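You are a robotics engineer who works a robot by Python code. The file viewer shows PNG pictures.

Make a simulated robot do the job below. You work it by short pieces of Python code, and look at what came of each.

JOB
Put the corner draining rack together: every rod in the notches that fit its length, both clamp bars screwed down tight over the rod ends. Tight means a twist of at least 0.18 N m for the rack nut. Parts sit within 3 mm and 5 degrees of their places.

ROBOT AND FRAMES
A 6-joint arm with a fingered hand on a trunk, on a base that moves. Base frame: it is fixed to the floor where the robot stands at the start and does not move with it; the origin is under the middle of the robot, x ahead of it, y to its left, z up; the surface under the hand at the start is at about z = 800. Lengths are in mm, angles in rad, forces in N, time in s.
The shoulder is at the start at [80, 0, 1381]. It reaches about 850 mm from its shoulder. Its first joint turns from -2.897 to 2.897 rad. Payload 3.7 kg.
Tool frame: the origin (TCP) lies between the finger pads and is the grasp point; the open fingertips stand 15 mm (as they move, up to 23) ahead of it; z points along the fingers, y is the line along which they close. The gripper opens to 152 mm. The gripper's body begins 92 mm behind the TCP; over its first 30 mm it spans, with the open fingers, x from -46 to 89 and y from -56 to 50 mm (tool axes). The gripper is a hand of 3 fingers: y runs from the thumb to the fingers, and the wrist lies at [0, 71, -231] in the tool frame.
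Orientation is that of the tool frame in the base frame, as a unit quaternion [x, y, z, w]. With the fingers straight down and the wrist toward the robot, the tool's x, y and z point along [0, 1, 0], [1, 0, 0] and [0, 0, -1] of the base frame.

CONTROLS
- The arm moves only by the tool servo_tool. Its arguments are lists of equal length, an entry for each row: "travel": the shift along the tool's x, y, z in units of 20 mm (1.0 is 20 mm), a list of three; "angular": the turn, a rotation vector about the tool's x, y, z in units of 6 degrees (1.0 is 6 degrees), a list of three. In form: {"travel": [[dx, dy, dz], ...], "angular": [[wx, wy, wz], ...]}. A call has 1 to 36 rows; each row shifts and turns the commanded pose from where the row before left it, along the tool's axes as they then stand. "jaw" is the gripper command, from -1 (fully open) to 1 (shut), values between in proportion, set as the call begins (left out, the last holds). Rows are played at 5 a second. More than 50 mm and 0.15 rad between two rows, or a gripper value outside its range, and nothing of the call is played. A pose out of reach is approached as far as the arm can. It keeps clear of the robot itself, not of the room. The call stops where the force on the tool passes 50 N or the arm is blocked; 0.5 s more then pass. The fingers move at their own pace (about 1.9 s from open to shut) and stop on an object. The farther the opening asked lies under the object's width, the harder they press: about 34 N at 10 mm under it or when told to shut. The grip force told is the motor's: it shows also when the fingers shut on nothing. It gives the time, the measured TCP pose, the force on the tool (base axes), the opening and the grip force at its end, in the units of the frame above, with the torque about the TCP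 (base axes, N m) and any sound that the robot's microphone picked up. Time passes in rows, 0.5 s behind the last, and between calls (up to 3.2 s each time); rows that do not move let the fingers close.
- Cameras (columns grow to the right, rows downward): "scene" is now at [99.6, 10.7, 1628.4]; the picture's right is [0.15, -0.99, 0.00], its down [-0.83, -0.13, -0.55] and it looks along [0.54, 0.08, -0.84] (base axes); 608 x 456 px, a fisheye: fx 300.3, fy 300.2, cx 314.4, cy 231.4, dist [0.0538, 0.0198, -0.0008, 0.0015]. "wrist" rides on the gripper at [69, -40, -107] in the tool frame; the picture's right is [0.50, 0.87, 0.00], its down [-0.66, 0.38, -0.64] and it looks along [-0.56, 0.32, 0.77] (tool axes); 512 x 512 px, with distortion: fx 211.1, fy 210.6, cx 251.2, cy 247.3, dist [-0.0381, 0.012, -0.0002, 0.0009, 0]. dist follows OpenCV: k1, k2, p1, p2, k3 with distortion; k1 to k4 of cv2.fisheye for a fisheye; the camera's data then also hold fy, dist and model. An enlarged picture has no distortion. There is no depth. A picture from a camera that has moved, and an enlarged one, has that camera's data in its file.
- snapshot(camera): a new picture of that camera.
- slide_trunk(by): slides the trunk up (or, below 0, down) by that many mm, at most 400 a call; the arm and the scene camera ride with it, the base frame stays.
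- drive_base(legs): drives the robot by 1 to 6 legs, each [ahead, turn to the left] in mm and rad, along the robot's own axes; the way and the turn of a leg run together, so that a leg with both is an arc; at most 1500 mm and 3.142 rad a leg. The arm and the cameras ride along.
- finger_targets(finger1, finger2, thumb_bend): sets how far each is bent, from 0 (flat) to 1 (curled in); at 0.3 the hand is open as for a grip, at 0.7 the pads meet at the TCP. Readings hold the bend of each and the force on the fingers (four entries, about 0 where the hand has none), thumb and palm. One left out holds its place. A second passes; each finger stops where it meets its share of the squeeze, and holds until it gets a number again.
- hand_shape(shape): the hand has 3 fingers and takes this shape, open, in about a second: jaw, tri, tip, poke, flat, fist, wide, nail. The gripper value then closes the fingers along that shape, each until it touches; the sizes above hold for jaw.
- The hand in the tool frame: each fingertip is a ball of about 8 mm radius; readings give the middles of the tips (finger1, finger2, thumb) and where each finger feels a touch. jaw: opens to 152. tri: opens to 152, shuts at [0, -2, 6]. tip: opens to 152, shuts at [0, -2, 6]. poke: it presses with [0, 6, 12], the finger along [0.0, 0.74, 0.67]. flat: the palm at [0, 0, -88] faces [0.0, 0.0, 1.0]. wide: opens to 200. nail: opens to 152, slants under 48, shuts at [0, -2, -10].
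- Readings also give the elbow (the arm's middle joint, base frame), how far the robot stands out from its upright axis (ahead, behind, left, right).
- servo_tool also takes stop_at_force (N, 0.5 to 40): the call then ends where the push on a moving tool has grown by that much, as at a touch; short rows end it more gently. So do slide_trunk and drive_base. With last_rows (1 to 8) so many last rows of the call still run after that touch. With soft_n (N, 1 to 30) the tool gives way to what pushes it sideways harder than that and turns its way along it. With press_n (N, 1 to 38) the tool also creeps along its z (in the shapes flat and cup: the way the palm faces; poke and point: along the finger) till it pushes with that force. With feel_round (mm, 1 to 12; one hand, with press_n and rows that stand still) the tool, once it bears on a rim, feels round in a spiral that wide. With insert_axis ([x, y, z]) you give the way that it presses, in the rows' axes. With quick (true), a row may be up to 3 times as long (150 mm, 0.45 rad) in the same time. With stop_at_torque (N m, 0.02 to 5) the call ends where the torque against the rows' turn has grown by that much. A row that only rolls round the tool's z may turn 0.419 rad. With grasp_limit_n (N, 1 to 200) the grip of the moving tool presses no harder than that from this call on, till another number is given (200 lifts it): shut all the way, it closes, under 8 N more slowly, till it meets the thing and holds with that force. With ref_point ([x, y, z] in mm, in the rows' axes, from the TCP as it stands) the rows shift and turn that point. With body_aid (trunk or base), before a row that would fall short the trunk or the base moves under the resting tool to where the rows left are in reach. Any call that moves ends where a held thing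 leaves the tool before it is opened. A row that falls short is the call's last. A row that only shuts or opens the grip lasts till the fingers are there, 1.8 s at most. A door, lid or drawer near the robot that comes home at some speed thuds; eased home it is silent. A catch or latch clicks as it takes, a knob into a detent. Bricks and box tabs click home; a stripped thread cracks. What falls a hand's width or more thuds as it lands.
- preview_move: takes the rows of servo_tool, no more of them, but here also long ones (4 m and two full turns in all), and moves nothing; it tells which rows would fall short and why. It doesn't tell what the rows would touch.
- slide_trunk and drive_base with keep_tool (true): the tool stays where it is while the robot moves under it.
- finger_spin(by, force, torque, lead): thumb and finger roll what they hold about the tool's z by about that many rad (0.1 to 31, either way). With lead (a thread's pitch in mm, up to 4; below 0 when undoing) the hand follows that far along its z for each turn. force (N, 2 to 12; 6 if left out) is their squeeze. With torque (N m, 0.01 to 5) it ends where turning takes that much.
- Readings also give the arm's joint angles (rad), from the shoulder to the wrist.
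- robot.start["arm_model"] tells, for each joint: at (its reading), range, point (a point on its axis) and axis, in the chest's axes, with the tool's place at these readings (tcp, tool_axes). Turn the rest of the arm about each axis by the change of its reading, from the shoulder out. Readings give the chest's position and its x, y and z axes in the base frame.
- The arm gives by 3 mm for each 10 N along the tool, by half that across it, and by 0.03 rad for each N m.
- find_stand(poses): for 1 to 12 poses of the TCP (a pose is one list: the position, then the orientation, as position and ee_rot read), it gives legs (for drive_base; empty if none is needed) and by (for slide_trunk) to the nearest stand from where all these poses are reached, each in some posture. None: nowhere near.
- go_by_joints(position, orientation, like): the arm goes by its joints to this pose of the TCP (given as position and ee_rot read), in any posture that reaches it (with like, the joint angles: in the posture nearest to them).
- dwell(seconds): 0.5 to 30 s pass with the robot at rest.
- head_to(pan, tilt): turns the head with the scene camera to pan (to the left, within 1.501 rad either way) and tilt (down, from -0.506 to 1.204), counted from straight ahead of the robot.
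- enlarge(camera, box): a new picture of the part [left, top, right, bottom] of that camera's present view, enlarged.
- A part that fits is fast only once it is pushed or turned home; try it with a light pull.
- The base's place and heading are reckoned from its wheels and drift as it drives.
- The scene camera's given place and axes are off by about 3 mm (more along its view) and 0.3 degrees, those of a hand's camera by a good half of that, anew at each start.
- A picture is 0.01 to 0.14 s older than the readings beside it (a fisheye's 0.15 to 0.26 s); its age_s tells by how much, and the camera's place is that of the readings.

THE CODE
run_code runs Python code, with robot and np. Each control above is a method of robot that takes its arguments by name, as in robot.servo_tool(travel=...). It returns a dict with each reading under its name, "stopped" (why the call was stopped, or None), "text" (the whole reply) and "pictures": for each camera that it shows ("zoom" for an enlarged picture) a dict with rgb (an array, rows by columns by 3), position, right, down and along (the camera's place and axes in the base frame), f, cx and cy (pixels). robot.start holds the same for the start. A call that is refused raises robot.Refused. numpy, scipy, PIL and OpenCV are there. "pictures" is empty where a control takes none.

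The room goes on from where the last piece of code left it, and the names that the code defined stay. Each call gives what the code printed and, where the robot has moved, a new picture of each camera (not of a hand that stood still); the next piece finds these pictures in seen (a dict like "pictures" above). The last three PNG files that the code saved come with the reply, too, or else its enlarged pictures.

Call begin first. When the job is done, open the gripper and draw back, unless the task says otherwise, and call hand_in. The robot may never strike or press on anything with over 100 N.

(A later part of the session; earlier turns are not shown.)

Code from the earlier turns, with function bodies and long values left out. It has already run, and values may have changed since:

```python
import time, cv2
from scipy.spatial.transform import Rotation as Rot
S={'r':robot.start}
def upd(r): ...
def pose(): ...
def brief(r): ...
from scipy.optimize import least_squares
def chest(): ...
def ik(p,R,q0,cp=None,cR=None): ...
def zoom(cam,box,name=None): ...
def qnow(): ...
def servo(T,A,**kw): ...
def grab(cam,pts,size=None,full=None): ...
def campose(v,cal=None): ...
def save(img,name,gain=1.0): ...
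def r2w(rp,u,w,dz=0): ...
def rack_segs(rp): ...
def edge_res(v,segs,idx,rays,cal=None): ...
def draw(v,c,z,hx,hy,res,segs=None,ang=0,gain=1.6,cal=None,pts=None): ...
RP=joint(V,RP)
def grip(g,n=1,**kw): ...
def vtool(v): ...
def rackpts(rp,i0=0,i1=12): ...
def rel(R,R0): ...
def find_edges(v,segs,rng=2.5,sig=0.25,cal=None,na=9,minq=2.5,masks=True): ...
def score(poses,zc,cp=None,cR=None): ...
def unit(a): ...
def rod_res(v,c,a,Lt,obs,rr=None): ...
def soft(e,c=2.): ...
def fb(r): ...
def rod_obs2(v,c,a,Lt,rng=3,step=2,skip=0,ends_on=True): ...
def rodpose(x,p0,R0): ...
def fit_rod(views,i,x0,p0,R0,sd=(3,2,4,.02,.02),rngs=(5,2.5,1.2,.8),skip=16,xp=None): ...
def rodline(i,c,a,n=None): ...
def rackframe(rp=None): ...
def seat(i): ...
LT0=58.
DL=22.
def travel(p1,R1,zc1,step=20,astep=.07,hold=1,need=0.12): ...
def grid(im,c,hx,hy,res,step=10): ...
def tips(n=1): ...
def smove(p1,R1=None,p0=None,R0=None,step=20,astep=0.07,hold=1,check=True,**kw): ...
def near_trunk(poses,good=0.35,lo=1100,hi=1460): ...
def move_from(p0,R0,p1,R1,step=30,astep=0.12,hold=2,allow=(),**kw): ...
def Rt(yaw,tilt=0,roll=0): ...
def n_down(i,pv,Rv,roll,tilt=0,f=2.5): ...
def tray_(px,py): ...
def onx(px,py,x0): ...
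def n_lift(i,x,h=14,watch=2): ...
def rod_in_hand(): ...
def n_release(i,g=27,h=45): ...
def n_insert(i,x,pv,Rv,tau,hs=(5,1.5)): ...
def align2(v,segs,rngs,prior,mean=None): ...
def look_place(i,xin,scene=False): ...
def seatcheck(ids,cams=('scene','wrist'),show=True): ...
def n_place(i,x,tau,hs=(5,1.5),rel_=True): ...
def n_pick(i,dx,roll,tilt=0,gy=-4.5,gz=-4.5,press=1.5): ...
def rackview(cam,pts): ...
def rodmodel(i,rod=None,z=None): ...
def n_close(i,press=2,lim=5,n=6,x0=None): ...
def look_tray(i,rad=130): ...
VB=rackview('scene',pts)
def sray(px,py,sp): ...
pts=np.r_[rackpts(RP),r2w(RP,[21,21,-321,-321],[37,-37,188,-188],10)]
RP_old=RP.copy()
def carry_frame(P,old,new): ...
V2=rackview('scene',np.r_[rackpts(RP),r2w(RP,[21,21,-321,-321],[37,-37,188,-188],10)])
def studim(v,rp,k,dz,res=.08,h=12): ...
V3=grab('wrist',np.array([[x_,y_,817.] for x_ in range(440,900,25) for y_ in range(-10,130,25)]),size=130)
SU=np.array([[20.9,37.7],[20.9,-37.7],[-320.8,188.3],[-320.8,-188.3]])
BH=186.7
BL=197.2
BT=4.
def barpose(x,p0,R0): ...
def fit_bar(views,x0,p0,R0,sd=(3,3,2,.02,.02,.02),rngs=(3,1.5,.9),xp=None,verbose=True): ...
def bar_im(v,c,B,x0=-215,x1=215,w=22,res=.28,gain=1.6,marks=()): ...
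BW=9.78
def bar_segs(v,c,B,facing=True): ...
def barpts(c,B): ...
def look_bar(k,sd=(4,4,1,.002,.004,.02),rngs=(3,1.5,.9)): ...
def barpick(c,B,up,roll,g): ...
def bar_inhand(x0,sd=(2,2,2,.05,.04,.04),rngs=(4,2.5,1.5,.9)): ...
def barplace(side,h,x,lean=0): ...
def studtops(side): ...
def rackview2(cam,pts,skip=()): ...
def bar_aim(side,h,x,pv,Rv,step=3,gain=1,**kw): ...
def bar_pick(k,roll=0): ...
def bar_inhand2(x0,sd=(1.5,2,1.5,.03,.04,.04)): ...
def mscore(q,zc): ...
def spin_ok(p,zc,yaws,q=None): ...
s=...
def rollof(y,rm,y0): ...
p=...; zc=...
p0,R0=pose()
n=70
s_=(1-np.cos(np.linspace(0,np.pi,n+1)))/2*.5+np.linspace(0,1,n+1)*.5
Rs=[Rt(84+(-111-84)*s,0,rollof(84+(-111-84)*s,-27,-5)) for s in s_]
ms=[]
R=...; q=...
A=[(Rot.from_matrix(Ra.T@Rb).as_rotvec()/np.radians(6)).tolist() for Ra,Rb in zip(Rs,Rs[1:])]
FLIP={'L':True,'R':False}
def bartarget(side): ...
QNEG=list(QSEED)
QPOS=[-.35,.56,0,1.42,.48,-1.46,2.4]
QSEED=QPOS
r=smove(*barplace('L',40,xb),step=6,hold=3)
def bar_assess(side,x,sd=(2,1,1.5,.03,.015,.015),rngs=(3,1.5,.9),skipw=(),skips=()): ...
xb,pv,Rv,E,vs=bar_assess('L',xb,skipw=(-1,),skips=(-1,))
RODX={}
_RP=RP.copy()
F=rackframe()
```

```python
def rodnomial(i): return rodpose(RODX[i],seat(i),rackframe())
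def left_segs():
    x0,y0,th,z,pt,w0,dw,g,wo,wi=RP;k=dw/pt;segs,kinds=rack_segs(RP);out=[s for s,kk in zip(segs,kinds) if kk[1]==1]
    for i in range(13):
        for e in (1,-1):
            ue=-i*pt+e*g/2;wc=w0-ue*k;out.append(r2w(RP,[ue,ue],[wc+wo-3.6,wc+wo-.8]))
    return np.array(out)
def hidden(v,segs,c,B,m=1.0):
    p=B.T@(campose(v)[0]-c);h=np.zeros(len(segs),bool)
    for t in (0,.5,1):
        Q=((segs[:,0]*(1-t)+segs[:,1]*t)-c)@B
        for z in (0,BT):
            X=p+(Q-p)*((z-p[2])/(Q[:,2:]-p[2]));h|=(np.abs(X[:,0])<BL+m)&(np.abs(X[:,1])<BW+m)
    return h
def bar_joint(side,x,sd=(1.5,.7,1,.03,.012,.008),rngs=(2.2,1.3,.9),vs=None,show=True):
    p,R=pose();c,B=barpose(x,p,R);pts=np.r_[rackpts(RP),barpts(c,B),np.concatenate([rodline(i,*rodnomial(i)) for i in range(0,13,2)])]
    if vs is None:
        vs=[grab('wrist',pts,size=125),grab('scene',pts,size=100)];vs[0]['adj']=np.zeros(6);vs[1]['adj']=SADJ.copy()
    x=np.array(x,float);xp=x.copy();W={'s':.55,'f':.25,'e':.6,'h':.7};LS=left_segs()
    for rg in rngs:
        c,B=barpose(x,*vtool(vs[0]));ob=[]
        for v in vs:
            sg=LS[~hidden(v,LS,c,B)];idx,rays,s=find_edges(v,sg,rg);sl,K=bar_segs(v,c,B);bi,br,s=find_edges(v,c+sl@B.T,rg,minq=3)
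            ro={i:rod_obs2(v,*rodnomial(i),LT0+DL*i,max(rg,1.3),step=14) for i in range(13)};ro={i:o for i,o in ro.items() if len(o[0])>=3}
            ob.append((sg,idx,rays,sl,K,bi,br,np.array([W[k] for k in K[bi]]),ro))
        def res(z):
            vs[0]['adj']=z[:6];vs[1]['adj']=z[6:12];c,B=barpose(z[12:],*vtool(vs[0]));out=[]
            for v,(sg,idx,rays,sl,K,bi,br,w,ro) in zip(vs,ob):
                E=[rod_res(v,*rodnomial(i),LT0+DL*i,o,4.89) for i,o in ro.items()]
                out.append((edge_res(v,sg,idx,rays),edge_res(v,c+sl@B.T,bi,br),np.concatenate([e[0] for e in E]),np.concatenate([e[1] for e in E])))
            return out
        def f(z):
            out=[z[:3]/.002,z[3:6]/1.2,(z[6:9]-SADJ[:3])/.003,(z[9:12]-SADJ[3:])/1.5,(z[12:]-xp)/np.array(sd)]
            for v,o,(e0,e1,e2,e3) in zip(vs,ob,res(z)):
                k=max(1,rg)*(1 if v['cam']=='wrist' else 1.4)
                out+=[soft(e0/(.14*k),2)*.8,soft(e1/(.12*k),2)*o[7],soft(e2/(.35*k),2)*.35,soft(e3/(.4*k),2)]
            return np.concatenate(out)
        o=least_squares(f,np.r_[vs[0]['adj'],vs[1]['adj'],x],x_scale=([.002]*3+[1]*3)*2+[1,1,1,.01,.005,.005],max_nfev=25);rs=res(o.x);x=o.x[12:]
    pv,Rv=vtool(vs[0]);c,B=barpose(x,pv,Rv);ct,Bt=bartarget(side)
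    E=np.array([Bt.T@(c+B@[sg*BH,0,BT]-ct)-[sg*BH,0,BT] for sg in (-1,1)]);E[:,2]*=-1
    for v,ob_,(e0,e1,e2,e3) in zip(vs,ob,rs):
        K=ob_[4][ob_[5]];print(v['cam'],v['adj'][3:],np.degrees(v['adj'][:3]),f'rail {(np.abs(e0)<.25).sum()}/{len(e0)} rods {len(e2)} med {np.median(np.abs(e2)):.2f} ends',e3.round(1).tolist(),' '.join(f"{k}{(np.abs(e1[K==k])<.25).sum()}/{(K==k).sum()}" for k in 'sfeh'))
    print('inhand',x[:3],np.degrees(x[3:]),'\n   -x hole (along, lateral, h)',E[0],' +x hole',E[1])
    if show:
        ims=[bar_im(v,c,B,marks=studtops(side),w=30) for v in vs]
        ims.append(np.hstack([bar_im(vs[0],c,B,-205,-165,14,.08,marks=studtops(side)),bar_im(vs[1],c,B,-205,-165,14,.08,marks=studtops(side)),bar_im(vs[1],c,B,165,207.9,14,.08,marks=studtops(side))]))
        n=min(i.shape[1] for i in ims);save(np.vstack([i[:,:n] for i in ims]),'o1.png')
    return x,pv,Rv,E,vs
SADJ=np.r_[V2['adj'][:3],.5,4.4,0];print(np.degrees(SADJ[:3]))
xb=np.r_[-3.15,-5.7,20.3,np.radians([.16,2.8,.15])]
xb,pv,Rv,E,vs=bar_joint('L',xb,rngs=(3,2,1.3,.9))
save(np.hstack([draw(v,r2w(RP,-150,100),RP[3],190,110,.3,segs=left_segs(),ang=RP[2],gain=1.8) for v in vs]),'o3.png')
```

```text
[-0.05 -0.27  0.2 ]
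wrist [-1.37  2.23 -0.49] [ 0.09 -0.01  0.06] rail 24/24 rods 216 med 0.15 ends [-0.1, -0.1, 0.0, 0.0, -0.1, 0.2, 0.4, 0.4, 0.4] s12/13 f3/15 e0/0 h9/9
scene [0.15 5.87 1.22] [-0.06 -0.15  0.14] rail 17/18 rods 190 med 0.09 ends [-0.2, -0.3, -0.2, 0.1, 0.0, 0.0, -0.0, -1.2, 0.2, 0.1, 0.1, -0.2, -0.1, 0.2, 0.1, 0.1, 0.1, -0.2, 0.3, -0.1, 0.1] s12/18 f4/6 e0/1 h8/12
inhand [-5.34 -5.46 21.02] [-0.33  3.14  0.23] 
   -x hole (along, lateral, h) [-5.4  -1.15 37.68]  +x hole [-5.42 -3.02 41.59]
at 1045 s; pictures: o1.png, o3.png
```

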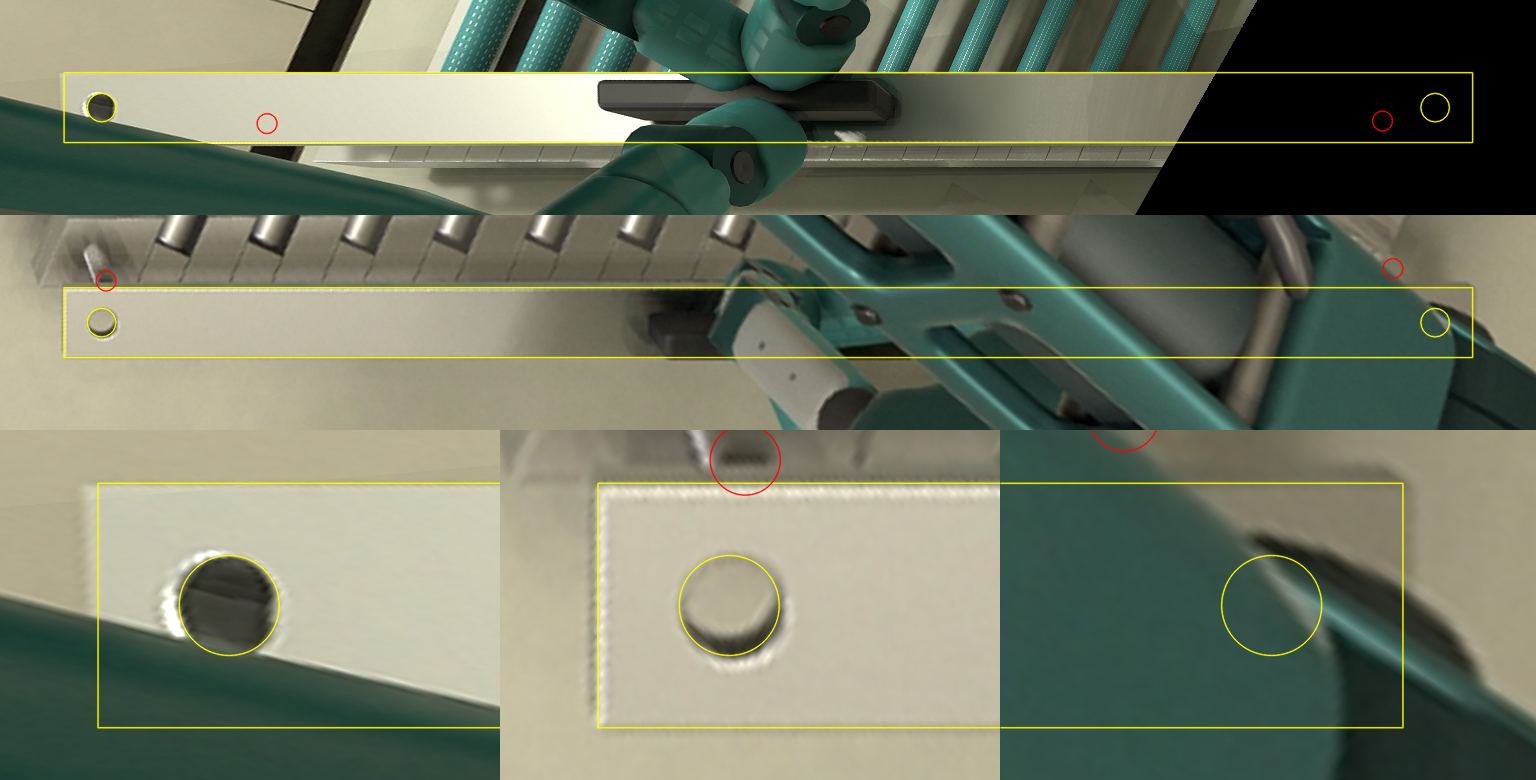

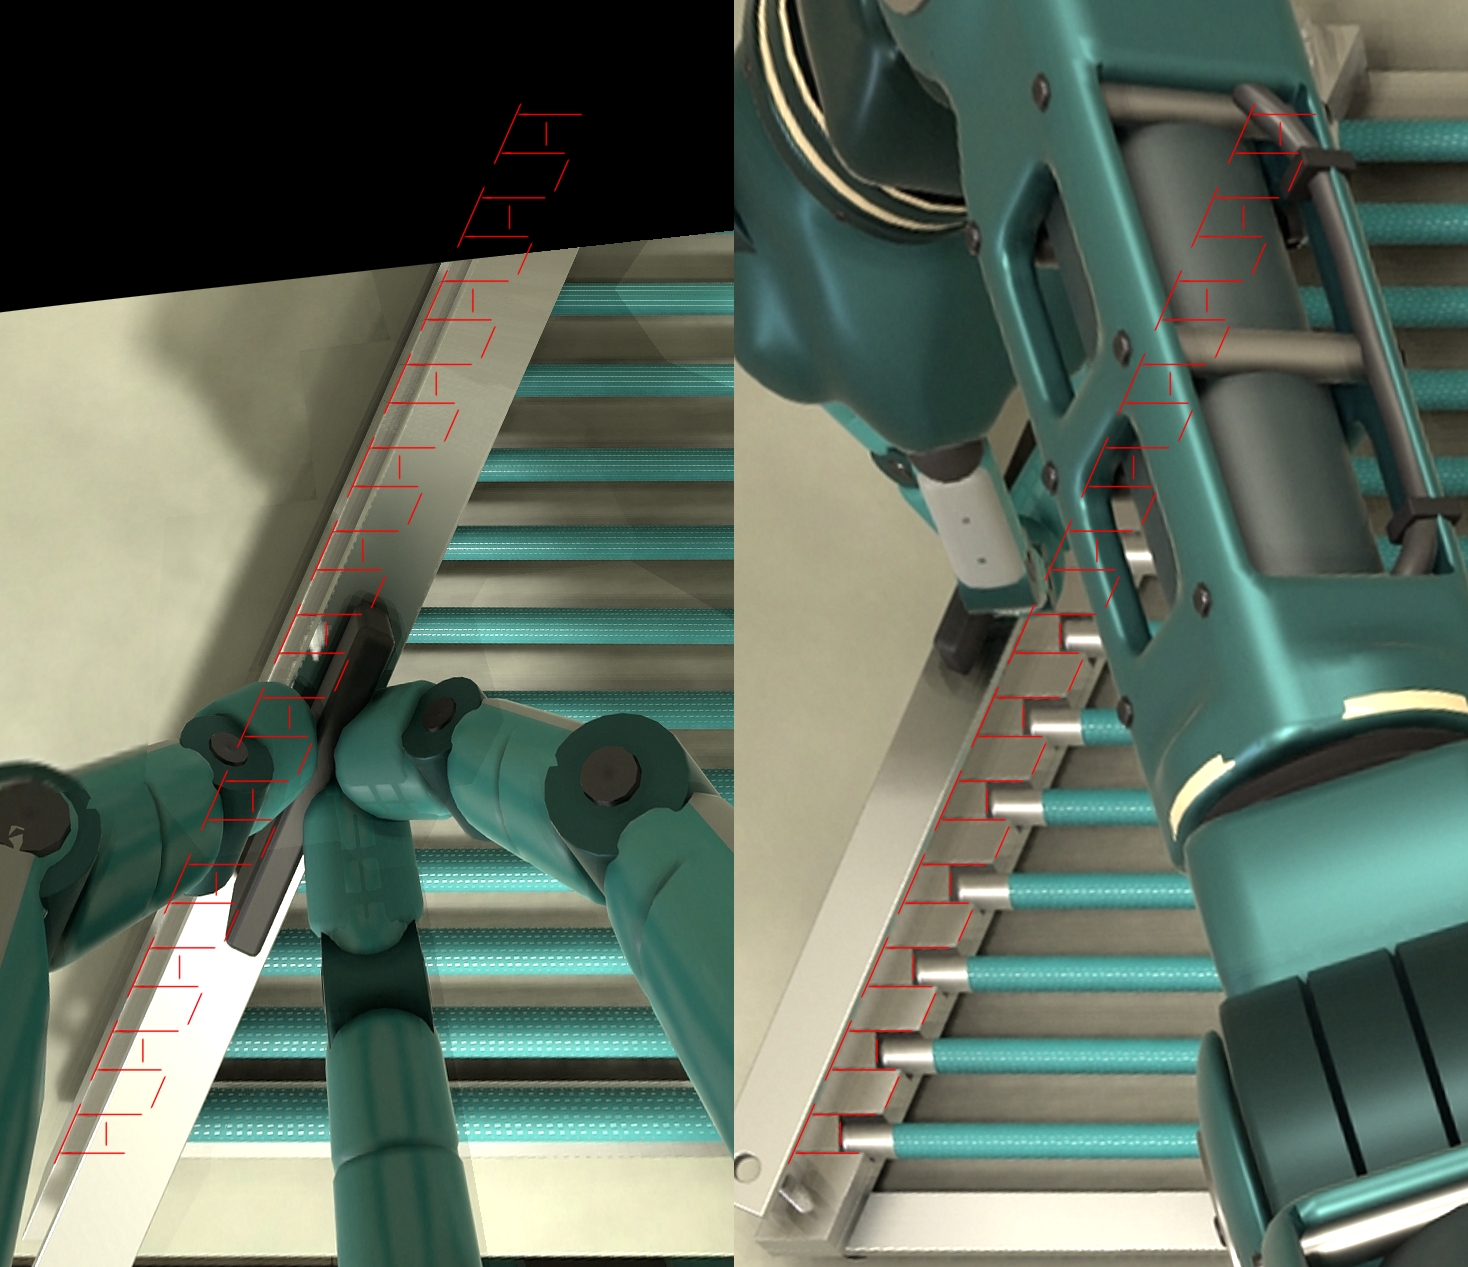

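```python
SADJ=vs[1]['adj'].copy()
r=bar_aim('L',24,xb,pv,Rv,gain=1);print(r['mean force'])
xb,pv,Rv,E,vs=bar_joint('L',xb)
for k in range(3):
    if np.linalg.norm(E[:,:2],axis=1).max()<1.0 and abs(E[0,2]-E[1,2])<3: break
    r=bar_aim('L',22.5,xb,pv,Rv,gain=.55);print(r['mean force'])
    xb,pv,Rv,E,vs=bar_joint('L',xb)
```

```text
[-0.01, 0.08, -2.76]
wrist [0.58 1.22 0.22] [0.04 0.02 0.02] rail 6/7 rods 197 med 0.10 ends [2.8, 3.1, -0.2, 0.0, -0.6, -0.0, 1.8, -0.1, 0.2, 0.3, 0.3, 0.3] s8/8 f9/20 e1/2 h10/10
scene [0.15 6.14 1.32] [-0.07 -0.16  0.15] rail 3/3 rods 175 med 0.09 ends [1.3, -0.0, -0.2, -0.1, -0.1, 2.6, -0.0, -0.1, -0.1, 0.0, -0.2, -0.0, -0.3, -0.1, -0.0, 0.1, -0.1, 0.1, -0.2, 0.3, -0.2, 0.1] s18/20 f17/17 e0/0 h9/12
inhand [-5.48 -5.58 21.11] [-1.07  3.22  0.12] 
   -x hole (along, lateral, h) [ 0.35 -0.6  23.23]  +x hole [ 0.34 -0.03 23.42]
at 1047 s; pictures: scene, wrist, o1.png
```

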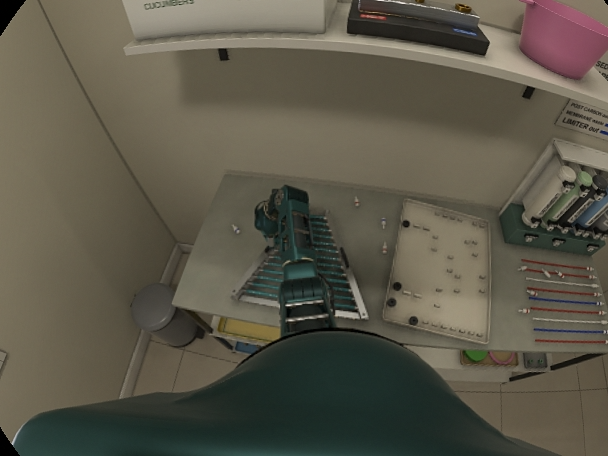

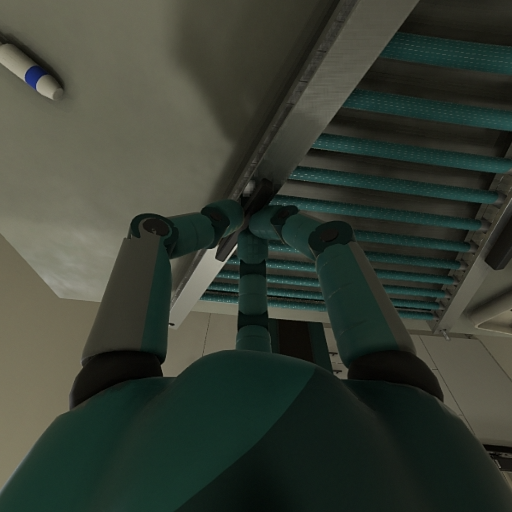

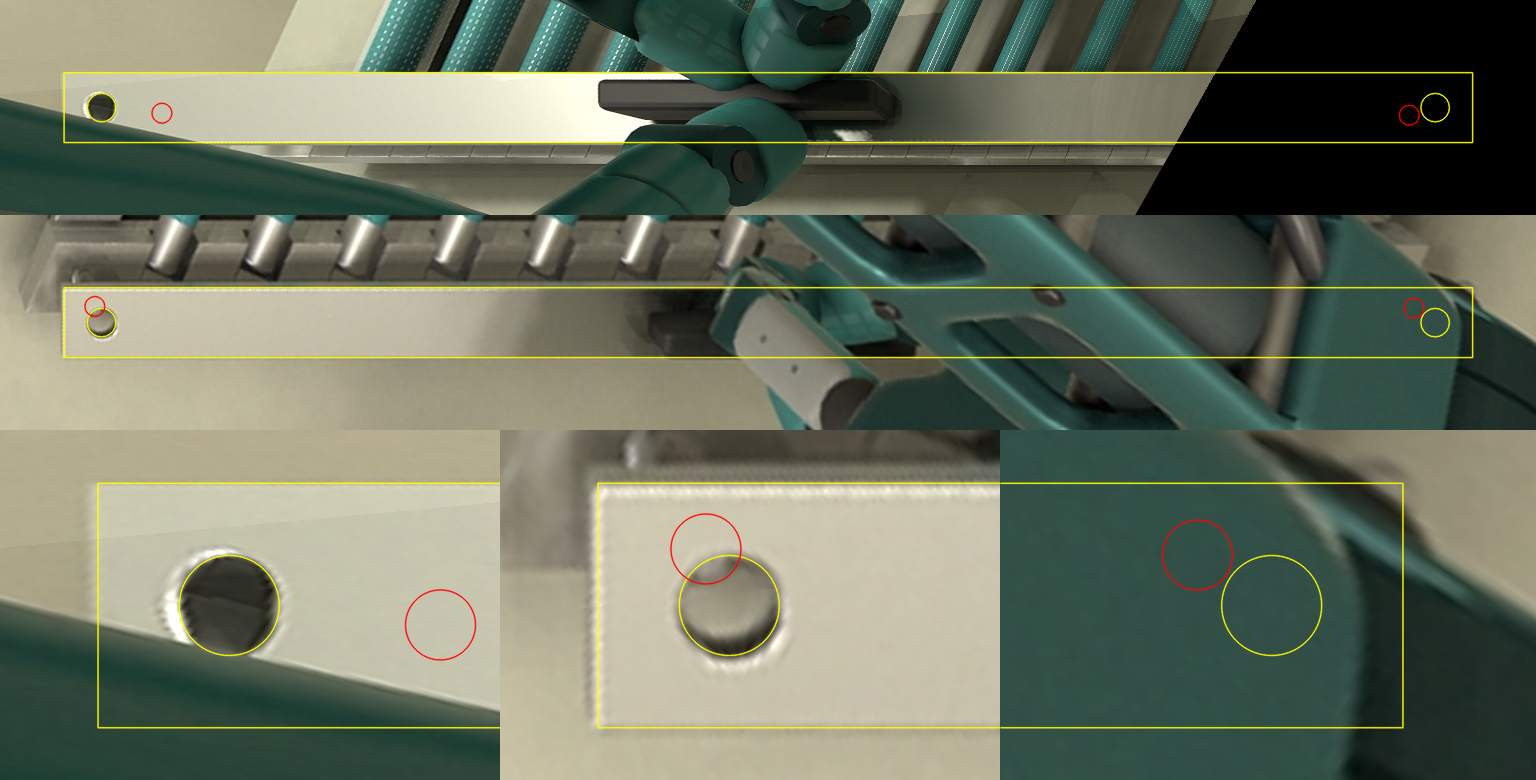

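```python
p0,R0=pose();r=move_from(p0,R0,p0-[0,0,8.5],R0,step=1.3,hold=3,stop_at_force=2.5);print(r.get('mean force',r['force']),r['ft_torque'])
xb=bar_inhand2(xb,sd=(.5,1,1,.02,.04,.04))
xb,pv,Rv,E,vs=bar_joint('L',xb)
```

```text
[0.02, 0.17, -2.5] [-0.02, -0.02, -0.01]
1049.0 bar in hand [-5.49 -5.56 21.09] [-1.07  3.23  0.08] ['w:s9/9 f8/19 e1/2 h10/10']
wrist [-0.83  1.62 -0.58] [ 0.08  0.1  -0.01] rail 3/5 rods 194 med 0.08 ends [-0.3, -0.1, 1.2, 0.9, -0.6, 0.1, -0.9, -0.1, 1.6, -0.0, 0.9, 0.0, 2.6, 0.2, 2.1, 0.2, 2.7, 0.1] s9/9 f9/20 e2/2 h10/10
scene [0.16 6.11 1.27] [-0.07 -0.14  0.13] rail 2/5 rods 182 med 0.19 ends [-3.4, -0.1, 2.3, -0.1, -0.1, 0.0, 2.6, -0.0, -0.1, -0.0, 0.1, -0.0, -0.1, -0.1, -0.1, 0.0, 0.1, 0.3, 0.3, -0.0, 0.1, -0.1, 0.1] s19/19 f16/16 e0/0 h11/12
inhand [-5.64 -5.4  21.75] [-1.85  3.06  0.13] 
   -x hole (along, lateral, h) [ 0.01 -0.94 15.57]  +x hole [ 0.01 -0.21 14.99]
at 1049 s; pictures: scene, wrist, o2.png, o1.png
```

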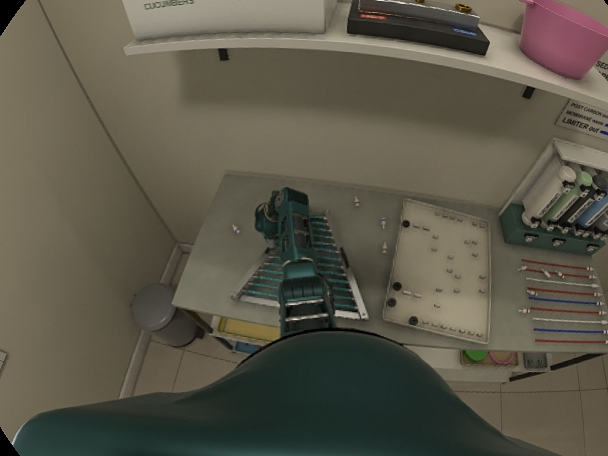

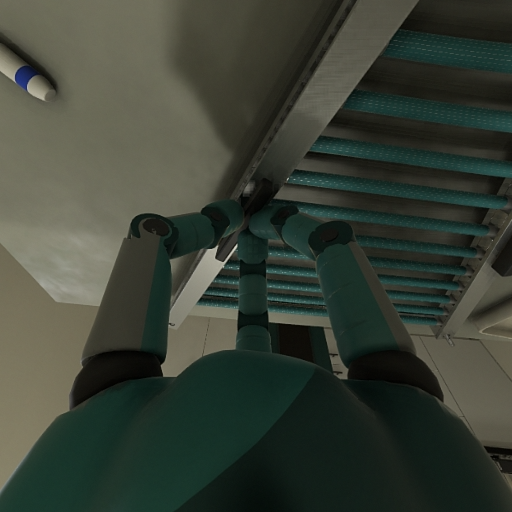

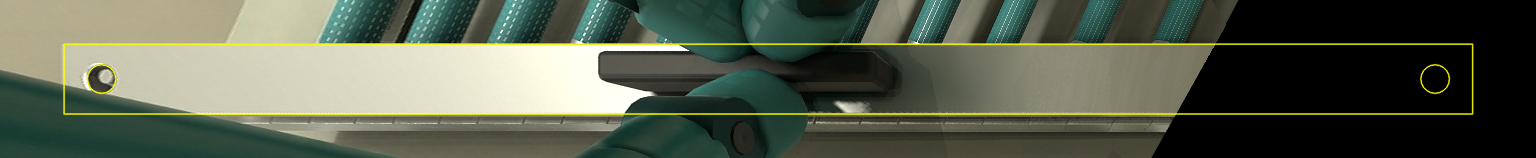

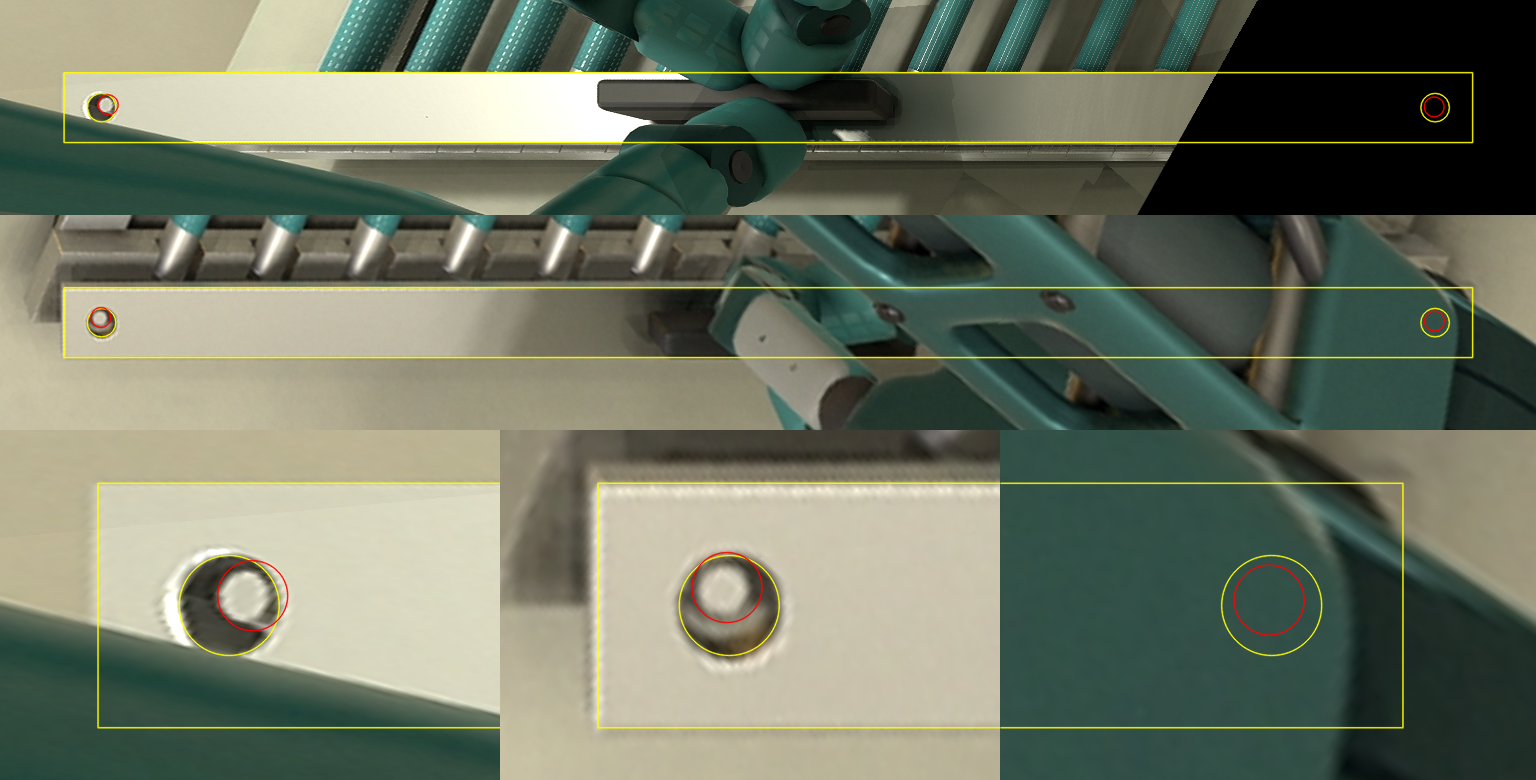

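```python
p0,R0=pose();ct,Bt=bartarget('L');r=move_from(p0,R0,p0-[0,0,16]+Bt[:,1]*.4,R0,step=1.6,hold=3,stop_at_force=2.5);print(p0,r['position'],r.get('mean force',r['force']),r['ft_torque'])
xb=bar_inhand2(xb,sd=(.5,1,1,.02,.04,.04))
assert p0[2]-r['position'][2]>12 and abs(np.degrees(xb[4])-3.2)<.8
r=grip(27,4);print(fb(r))
p0,R0=pose();r=move_from(p0,R0,p0+[0,0,22],R0,step=3,hold=0,stop_at_force=3);r=smove(p0+[0,0,55],R0,step=12)
p=np.array([560,110,905.]);R=Rt(-150);zc,s=near_trunk([(p,R)],good=.25);print(zc,s)
r=travel(p,R,zc,step=25,hold=2)
pts=np.r_[rackpts(RP),barpts(*bartarget('L')),barpts(*bartarget('R'))]
V4=grab('scene',pts,size=100);V4['adj']=SADJ.copy()
save(draw(V4,r2w(RP,-150,0),RP[3]+4.3,195,220,.35,ang=RP[2],gain=1.8),'o1.png')
```

```text
STOP stopped in row 13: the force on the tool changed by as much as was ask [607.9, 500.1, 849.6]
[607.6 500.  865.9] [607.9, 500.1, 849.6] [-0.26, 0.17, 0.0] [-0.01, -0.04, 0.01]
1052.2 bar in hand [-5.65 -5.41 21.67] [-1.86  4.93 -0.4 ] ['w:s16/16 f17/20 e1/1 h0/0']
Traceback (most recent call last):
  File "code175", line 3, in <module>
    assert p0[2]-r['position'][2]>12 and abs(np.degrees(xb[4])-3.2)<.8
           ^^^^^^^^^^^^^^^^^^^^^^^^^^^^^^^^^^^^^^^^^^^^^^^^^^^^^^^^^^^
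AssertionError
at 1052 s; pictures: scene, wrist, o2.png
```

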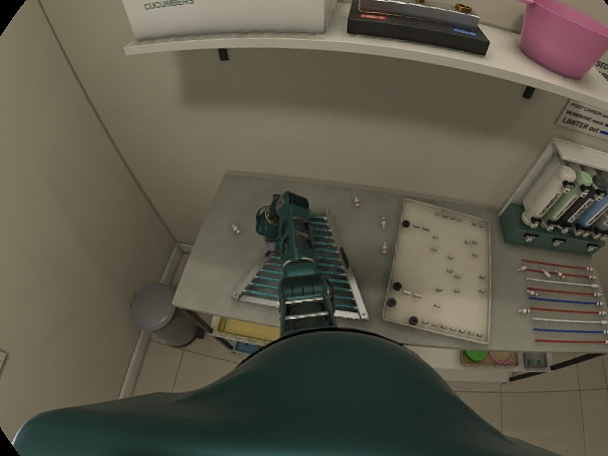

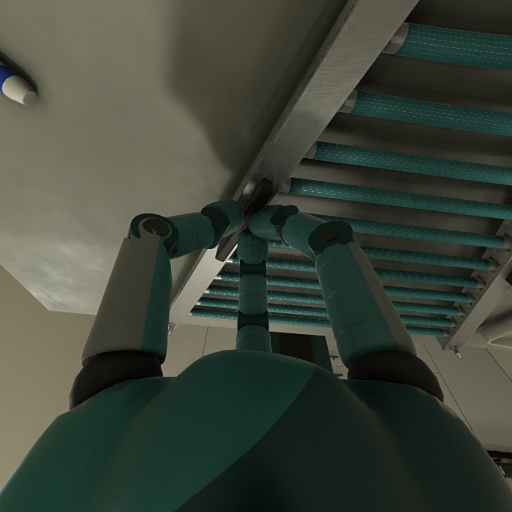

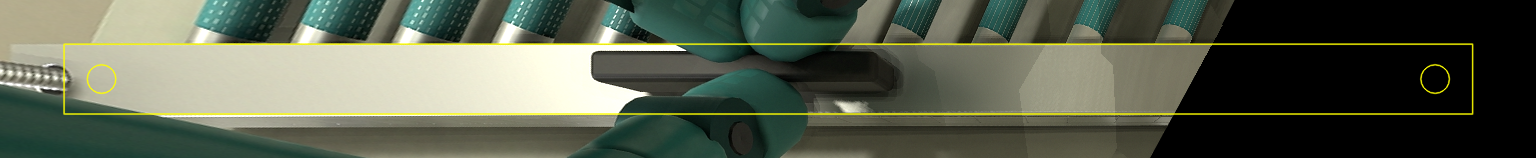

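```python
r=grip(27,4);print(fb(r))
p0,R0=pose();r=move_from(p0,R0,p0+[0,0,22],R0,step=3,hold=0,stop_at_force=3);r=smove(p0+[0,0,55],R0,step=12)
for yaw in (-111,-130,-150,-170,180,160):
    p=np.array([600,80,905.]);print(yaw,near_trunk([(p,Rt(yaw))],good=.3))
p=np.array([600,80,905.]);R=Rt(-130);zc,s=near_trunk([(p,R)],good=.3)
r=travel(p,R,zc,step=25,hold=2)
pts=np.r_[rackpts(RP),barpts(*bartarget('L')),barpts(*bartarget('R'))]
V4=grab('scene',pts,size=100);V4['adj']=SADJ.copy()
save(draw(V4,r2w(RP,-150,0),RP[3]+4.3,195,220,.35,ang=RP[2],gain=1.8),'o1.png')
```

```text
gap=28.4 ff=0.1 F=[-0.03, -0.24, -0.11] fingers=[0.0, 0.1, 0.0, 0.0, 0.1, 0.0] tips=[[19.1, 11.3, 5.6], [-17.8, 10.6, 5.6], [-0.2, -21.9, 6.4]] touch=None
-111 (np.float64(1430.0), np.float64(0.381044062486793))
-130 (np.float64(1400.3), np.float64(0.42980772659496447))
-150 (np.float64(1400.3), np.float64(0.5979380279757762))
-170 (np.float64(1400.3), np.float64(0.7087838099449272))
180 (np.float64(1400.3), np.float64(0.5360449221615295))
160 (np.float64(1460.0), np.float64(-0.04279765548179917))
at 1062 s; pictures: scene, wrist, o1.png
```

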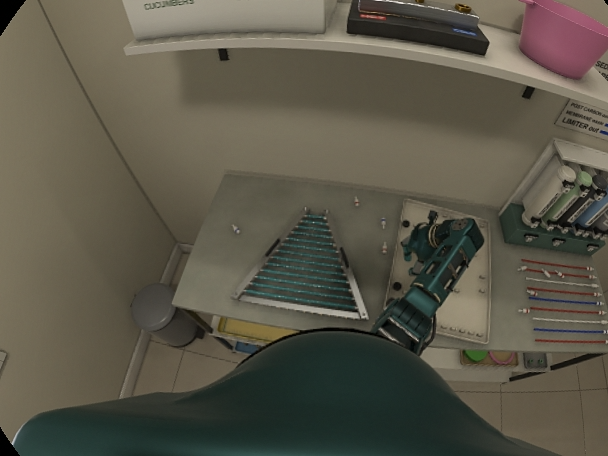

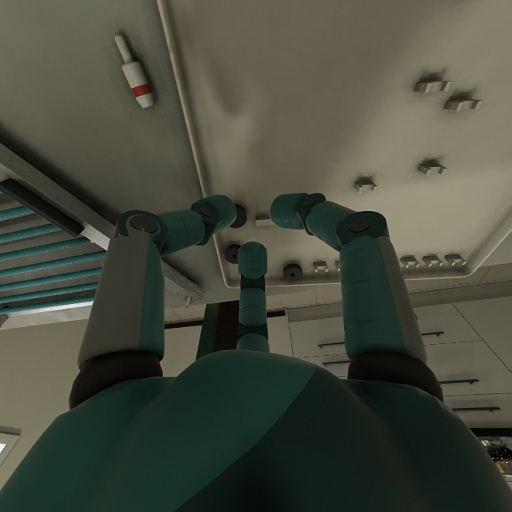

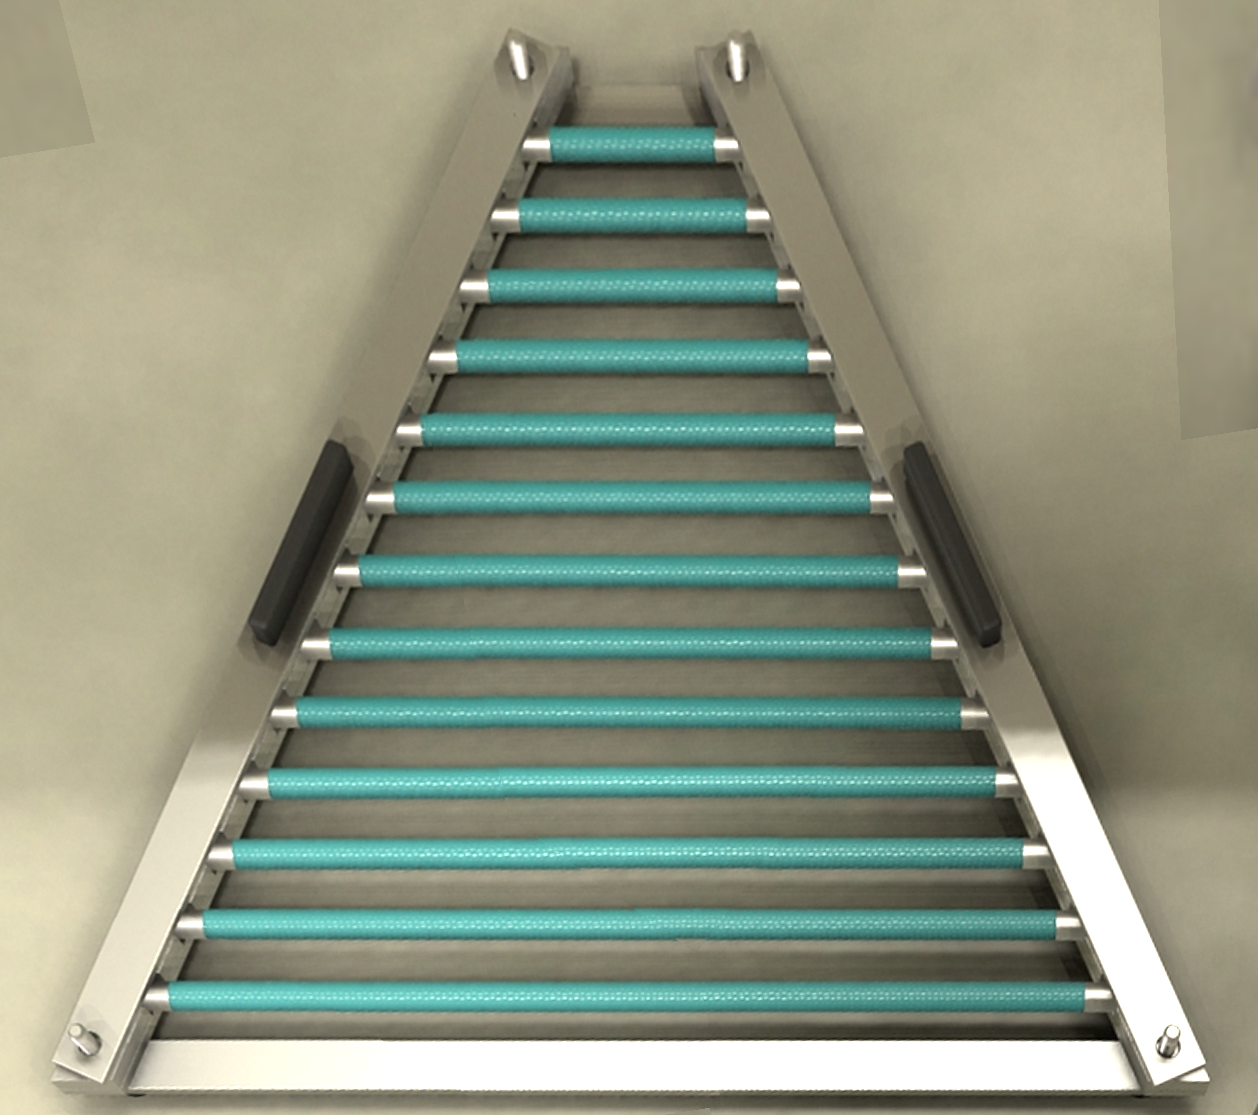

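```python
NUT0=carry_frame(np.array([[557.5,114.5],[503,126],[458,55],[790,108.]]),RP_old,RP);print(NUT0)
P=np.c_[NUT0,np.full(4,815.)]
vw=grab('wrist',P,size=85);vsn=grab('scene',P,size=60);vsn['adj']=SADJ.copy()
rows=[]
for v in (vw,vsn,V3):
    rows.append(np.hstack([grid(draw(v,NUT0[k],817,22,22,.12,gain=2.4),NUT0[k],22,22,.12) for k in range(4)]))
save(np.vstack(rows),'o1.png')
print(campose(vw)[0],campose(vsn)[0],campose(V3)[0])
z=zoom('wrist',[265,245,320,300]);save(z['rgb'],'o2.png',3)
```

```text
[[557.21 109.52]
 [502.82 121.51]
 [457.18  50.92]
 [789.65 100.94]]
[ 677.74   66.88 1010.95] [ 162.65  287.47 1649.72] [ 592.76   13.25 1007.34]
at 1062 s; pictures: o1.png, o2.png
```

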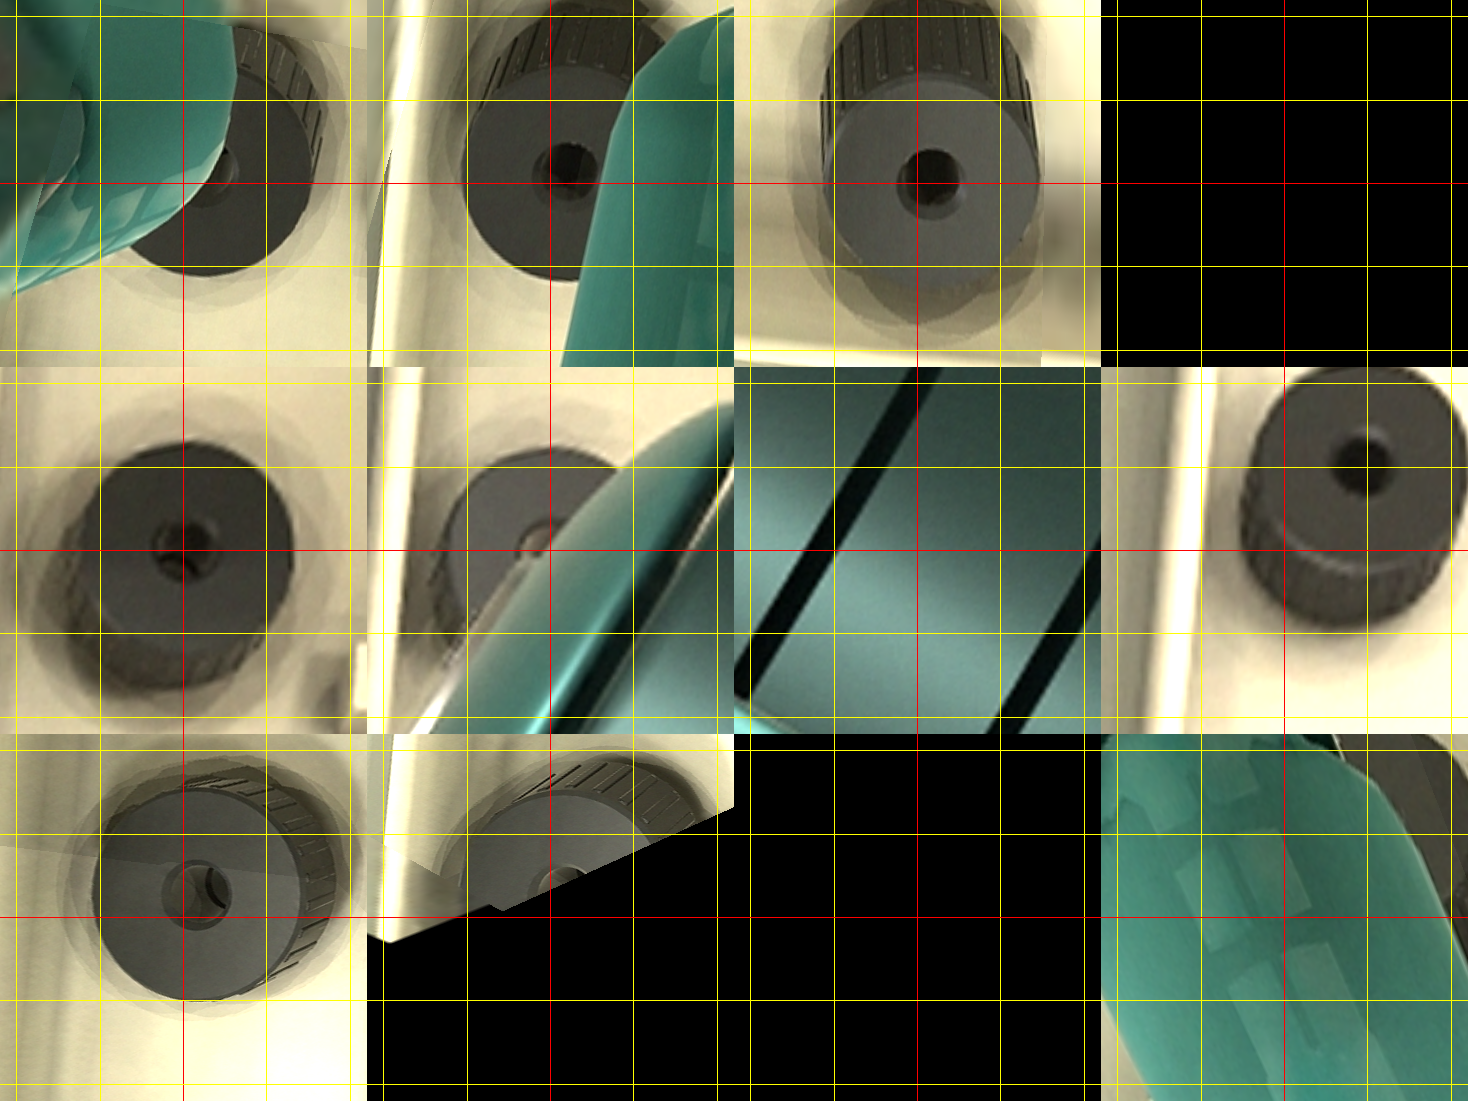

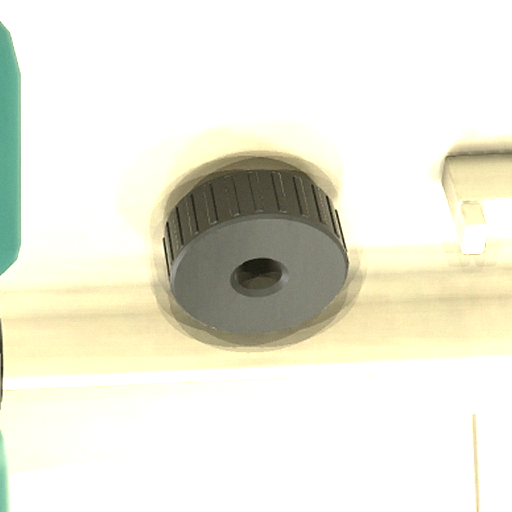

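```python
cp,cR=chest()
def yawrange(p,zc,seed,yaws):
    q=np.array(seed,float);out=[]
    for y in yaws:
        q1,e=ik(np.array(p,float),Rt(y),q,np.r_[cp[:2],zc],cR)
        if e<2e-3:
            q=q1
            if mscore(q,zc)>.1: out.append(y)
    return (out[0],out[-1],len(out)) if out else None
STUD=[r2w(RP,*SU[k],0) for k in range(4)]
NUT0[0]+=[2,-1.6];NUT0[1]+=[1.5,-1.5];NUT0[2]+=[0,-1.6];NUT0[3]+=[11,-10]
for name,p in [('FL',STUD[0]),('FR',STUD[1]),('NL',STUD[2]),('NR',STUD[3])]:
    print(name,p.round())
    for zc in ((1120,1180,1240,1300) if name[0]=='F' else (1300,1380,1460)):
        P=np.r_[p[:2],848];print('   ',zc,'pos',yawrange(P,zc,QPOS,np.arange(310,140,-10)),'neg',yawrange(P,zc,QNEG,np.arange(50,240,10)))
for k in range(4):
    P=np.r_[NUT0[k],819];print('nut',k,P.round())
    for zc in ((1120,1180,1240) if k==3 else (1300,1400,1460)): print('   ',zc,'pos',yawrange(P,zc,QPOS,np.arange(310,110,-10)),'neg',yawrange(P,zc,QNEG,np.arange(20,240,10)))
```

```text
FL [775. 444. 824.]
    1120 pos (np.int64(230), np.int64(210), 3) neg (np.int64(160), np.int64(180), 3)
    1180 pos (np.int64(220), np.int64(210), 2) neg (np.int64(170), np.int64(180), 2)
    1240 pos None neg None
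    1300 pos None neg None
FR [779. 369. 824.]
    1120 pos (np.int64(240), np.int64(200), 5) neg (np.int64(140), np.int64(170), 4)
    1180 pos (np.int64(230), np.int64(200), 4) neg (np.int64(150), np.int64(180), 4)
    1240 pos (np.int64(220), np.int64(220), 1) neg (np.int64(160), np.int64(160), 1)
    1300 pos None neg None
NL [427. 578. 824.]
    1300 pos (np.int64(310), np.int64(240), 8) neg (np.int64(150), np.int64(210), 7)
    1380 pos (np.int64(310), np.int64(240), 8) neg (np.int64(120), np.int64(210), 10)
    1460 pos (np.int64(310), np.int64(240), 8) neg (np.int64(90), np.int64(220), 7)
NR [445. 202. 824.]
    1300 pos (np.int64(230), np.int64(180), 6) neg (np.int64(100), np.int64(150), 6)
    1380 pos (np.int64(260), np.int64(180), 9) neg (np.int64(80), np.int64(150), 8)
    1460 pos (np.int64(280), np.int64(180), 11) neg (np.int64(50), np.int64(160), 12)
nut 0 [559. 108. 819.]
    1300 pos (np.int64(250), np.int64(170), 9) neg (np.int64(60), np.int64(140), 9)
    1400 pos (np.int64(280), np.int64(170), 12) neg (np.int64(30), np.int64(150), 13)
    1460 pos (np.int64(240), np.int64(170), 8) neg (np.int64(80), np.int64(150), 8)
nut 1 [504. 120. 819.]
    1300 pos (np.int64(240), np.int64(170), 8) neg (np.int64(70), np.int64(140), 8)
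    1400 pos (np.int64(280), np.int64(170), 12) neg (np.int64(40), np.int64(150), 12)
    1460 pos (np.int64(290), np.int64(170), 13) neg (np.int64(20), np.int64(150), 14)
nut 2 [457.  49. 819.]
    1300 pos (np.int64(230), np.int64(160), 8) neg (np.int64(60), np.int64(130), 8)
    1400 pos (np.int64(260), np.int64(160), 11) neg (np.int64(30), np.int64(130), 11)
    1460 pos (np.int64(290), np.int64(160), 14) neg (np.int64(20), np.int64(130), 12)
nut 3 [801.  91. 819.]
    1120 pos None neg None
    1180 pos None neg None
    1240 pos None neg None
at 1062 s; pictures: none, as the robot has not moved
```

```python
NR_=13.;NZ=816.5
def circ_segs(c,r,n=36,L=.9,B=None):
    t=np.arange(n)*2*np.pi/n;u=np.c_[np.cos(t),np.sin(t),0*t];tg=np.c_[-np.sin(t),np.cos(t),0*t]
    if B is not None: u=u@B.T;tg=tg@B.T
    return np.stack([c+r*u+tg*L,c+r*u-tg*L],1),u
def fit_nut(v,c0,rngs=(5,2.5,1.2),sdz=.01,fit_r=False,r0=None):
    c=np.array(c0,float);r=NR_ if r0 is None else r0;cam=campose(v)[0]
    for rg in rngs:
        sg,u=circ_segs(c,r);d=unit((cam-c)*[1,1,0]);m=u@d<0.15;sg=sg[m];idx,rays,s=find_edges(v,sg,rg,minq=3)
        if len(idx)<4: return c,r,(len(idx),0)
        def res(z): return edge_res(v,circ_segs(z[:3],z[3])[0][m],idx,rays)
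        o=least_squares(lambda z:np.r_[soft(res(z)/(.1*max(1,rg)),2),(z[:3]-c0)/[5,5,sdz],(z[3]-r)/(1 if fit_r else .001)],np.r_[c,r]);c=o.x[:3];r=o.x[3]
    e=res(o.x);return c,r,(len(e),int((np.abs(e)<.2).sum()))
def nut_im(v,c,r=None,h=24,res=.1,gain=2.2):
    im=draw(v,c,c[2],h,h,res,gain=gain);n=im.shape[0]//2
    for rr in ((NR_ if r is None else r),4.2): cv2.circle(im,(n*16,n*16),int(rr/res*16),(255,255,0),1,cv2.LINE_AA,4)
    return im
r=upd(robot.hand_shape(shape='tip'))
for g in (60,34):
    r=grip(g,4,grasp_limit_n=8);print(r['finger_gap'],tips().round(1).tolist())
p=np.r_[NUT0[1],860];R=Rt(-140);zc,s=near_trunk([(p,R),(p-[0,0,45],R)],good=.3);print(zc,s)
r=travel(p+[0,0,25],R,zc,step=25);r=grip(70,3);r=smove(p,R,step=12,hold=2)
v=grab('wrist',np.c_[NUT0[:3],np.full(3,815.)],size=110);ims=[]
for k in range(3):
    c,rr,q=fit_nut(v,np.r_[NUT0[k],NZ],fit_r=True);print(k,c,rr,q);ims.append(nut_im(v,c,rr))
save(np.hstack(ims),'o1.png');VN=v
```

```text
59.7 [[32.8, 18.9, 5.9], [-33.2, 19.7, 6.5], [-0.3, -38.7, 5.9]]
34.3 [[20.9, 11.7, 6.2], [-22.7, 12.9, 6.1], [0.5, -26.1, 6.8]]
1400.3 0.4720310445971514
0 [560.82 108.66 816.5 ] 13.942096020472988 (18, 13)
1 [505.13 120.72 816.5 ] 12.767547233305763 (18, 17)
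2 [455.49  48.94 816.5 ] 13.089683040814514 (7, 7)
at 1072 s; pictures: scene, wrist, o1.png
```

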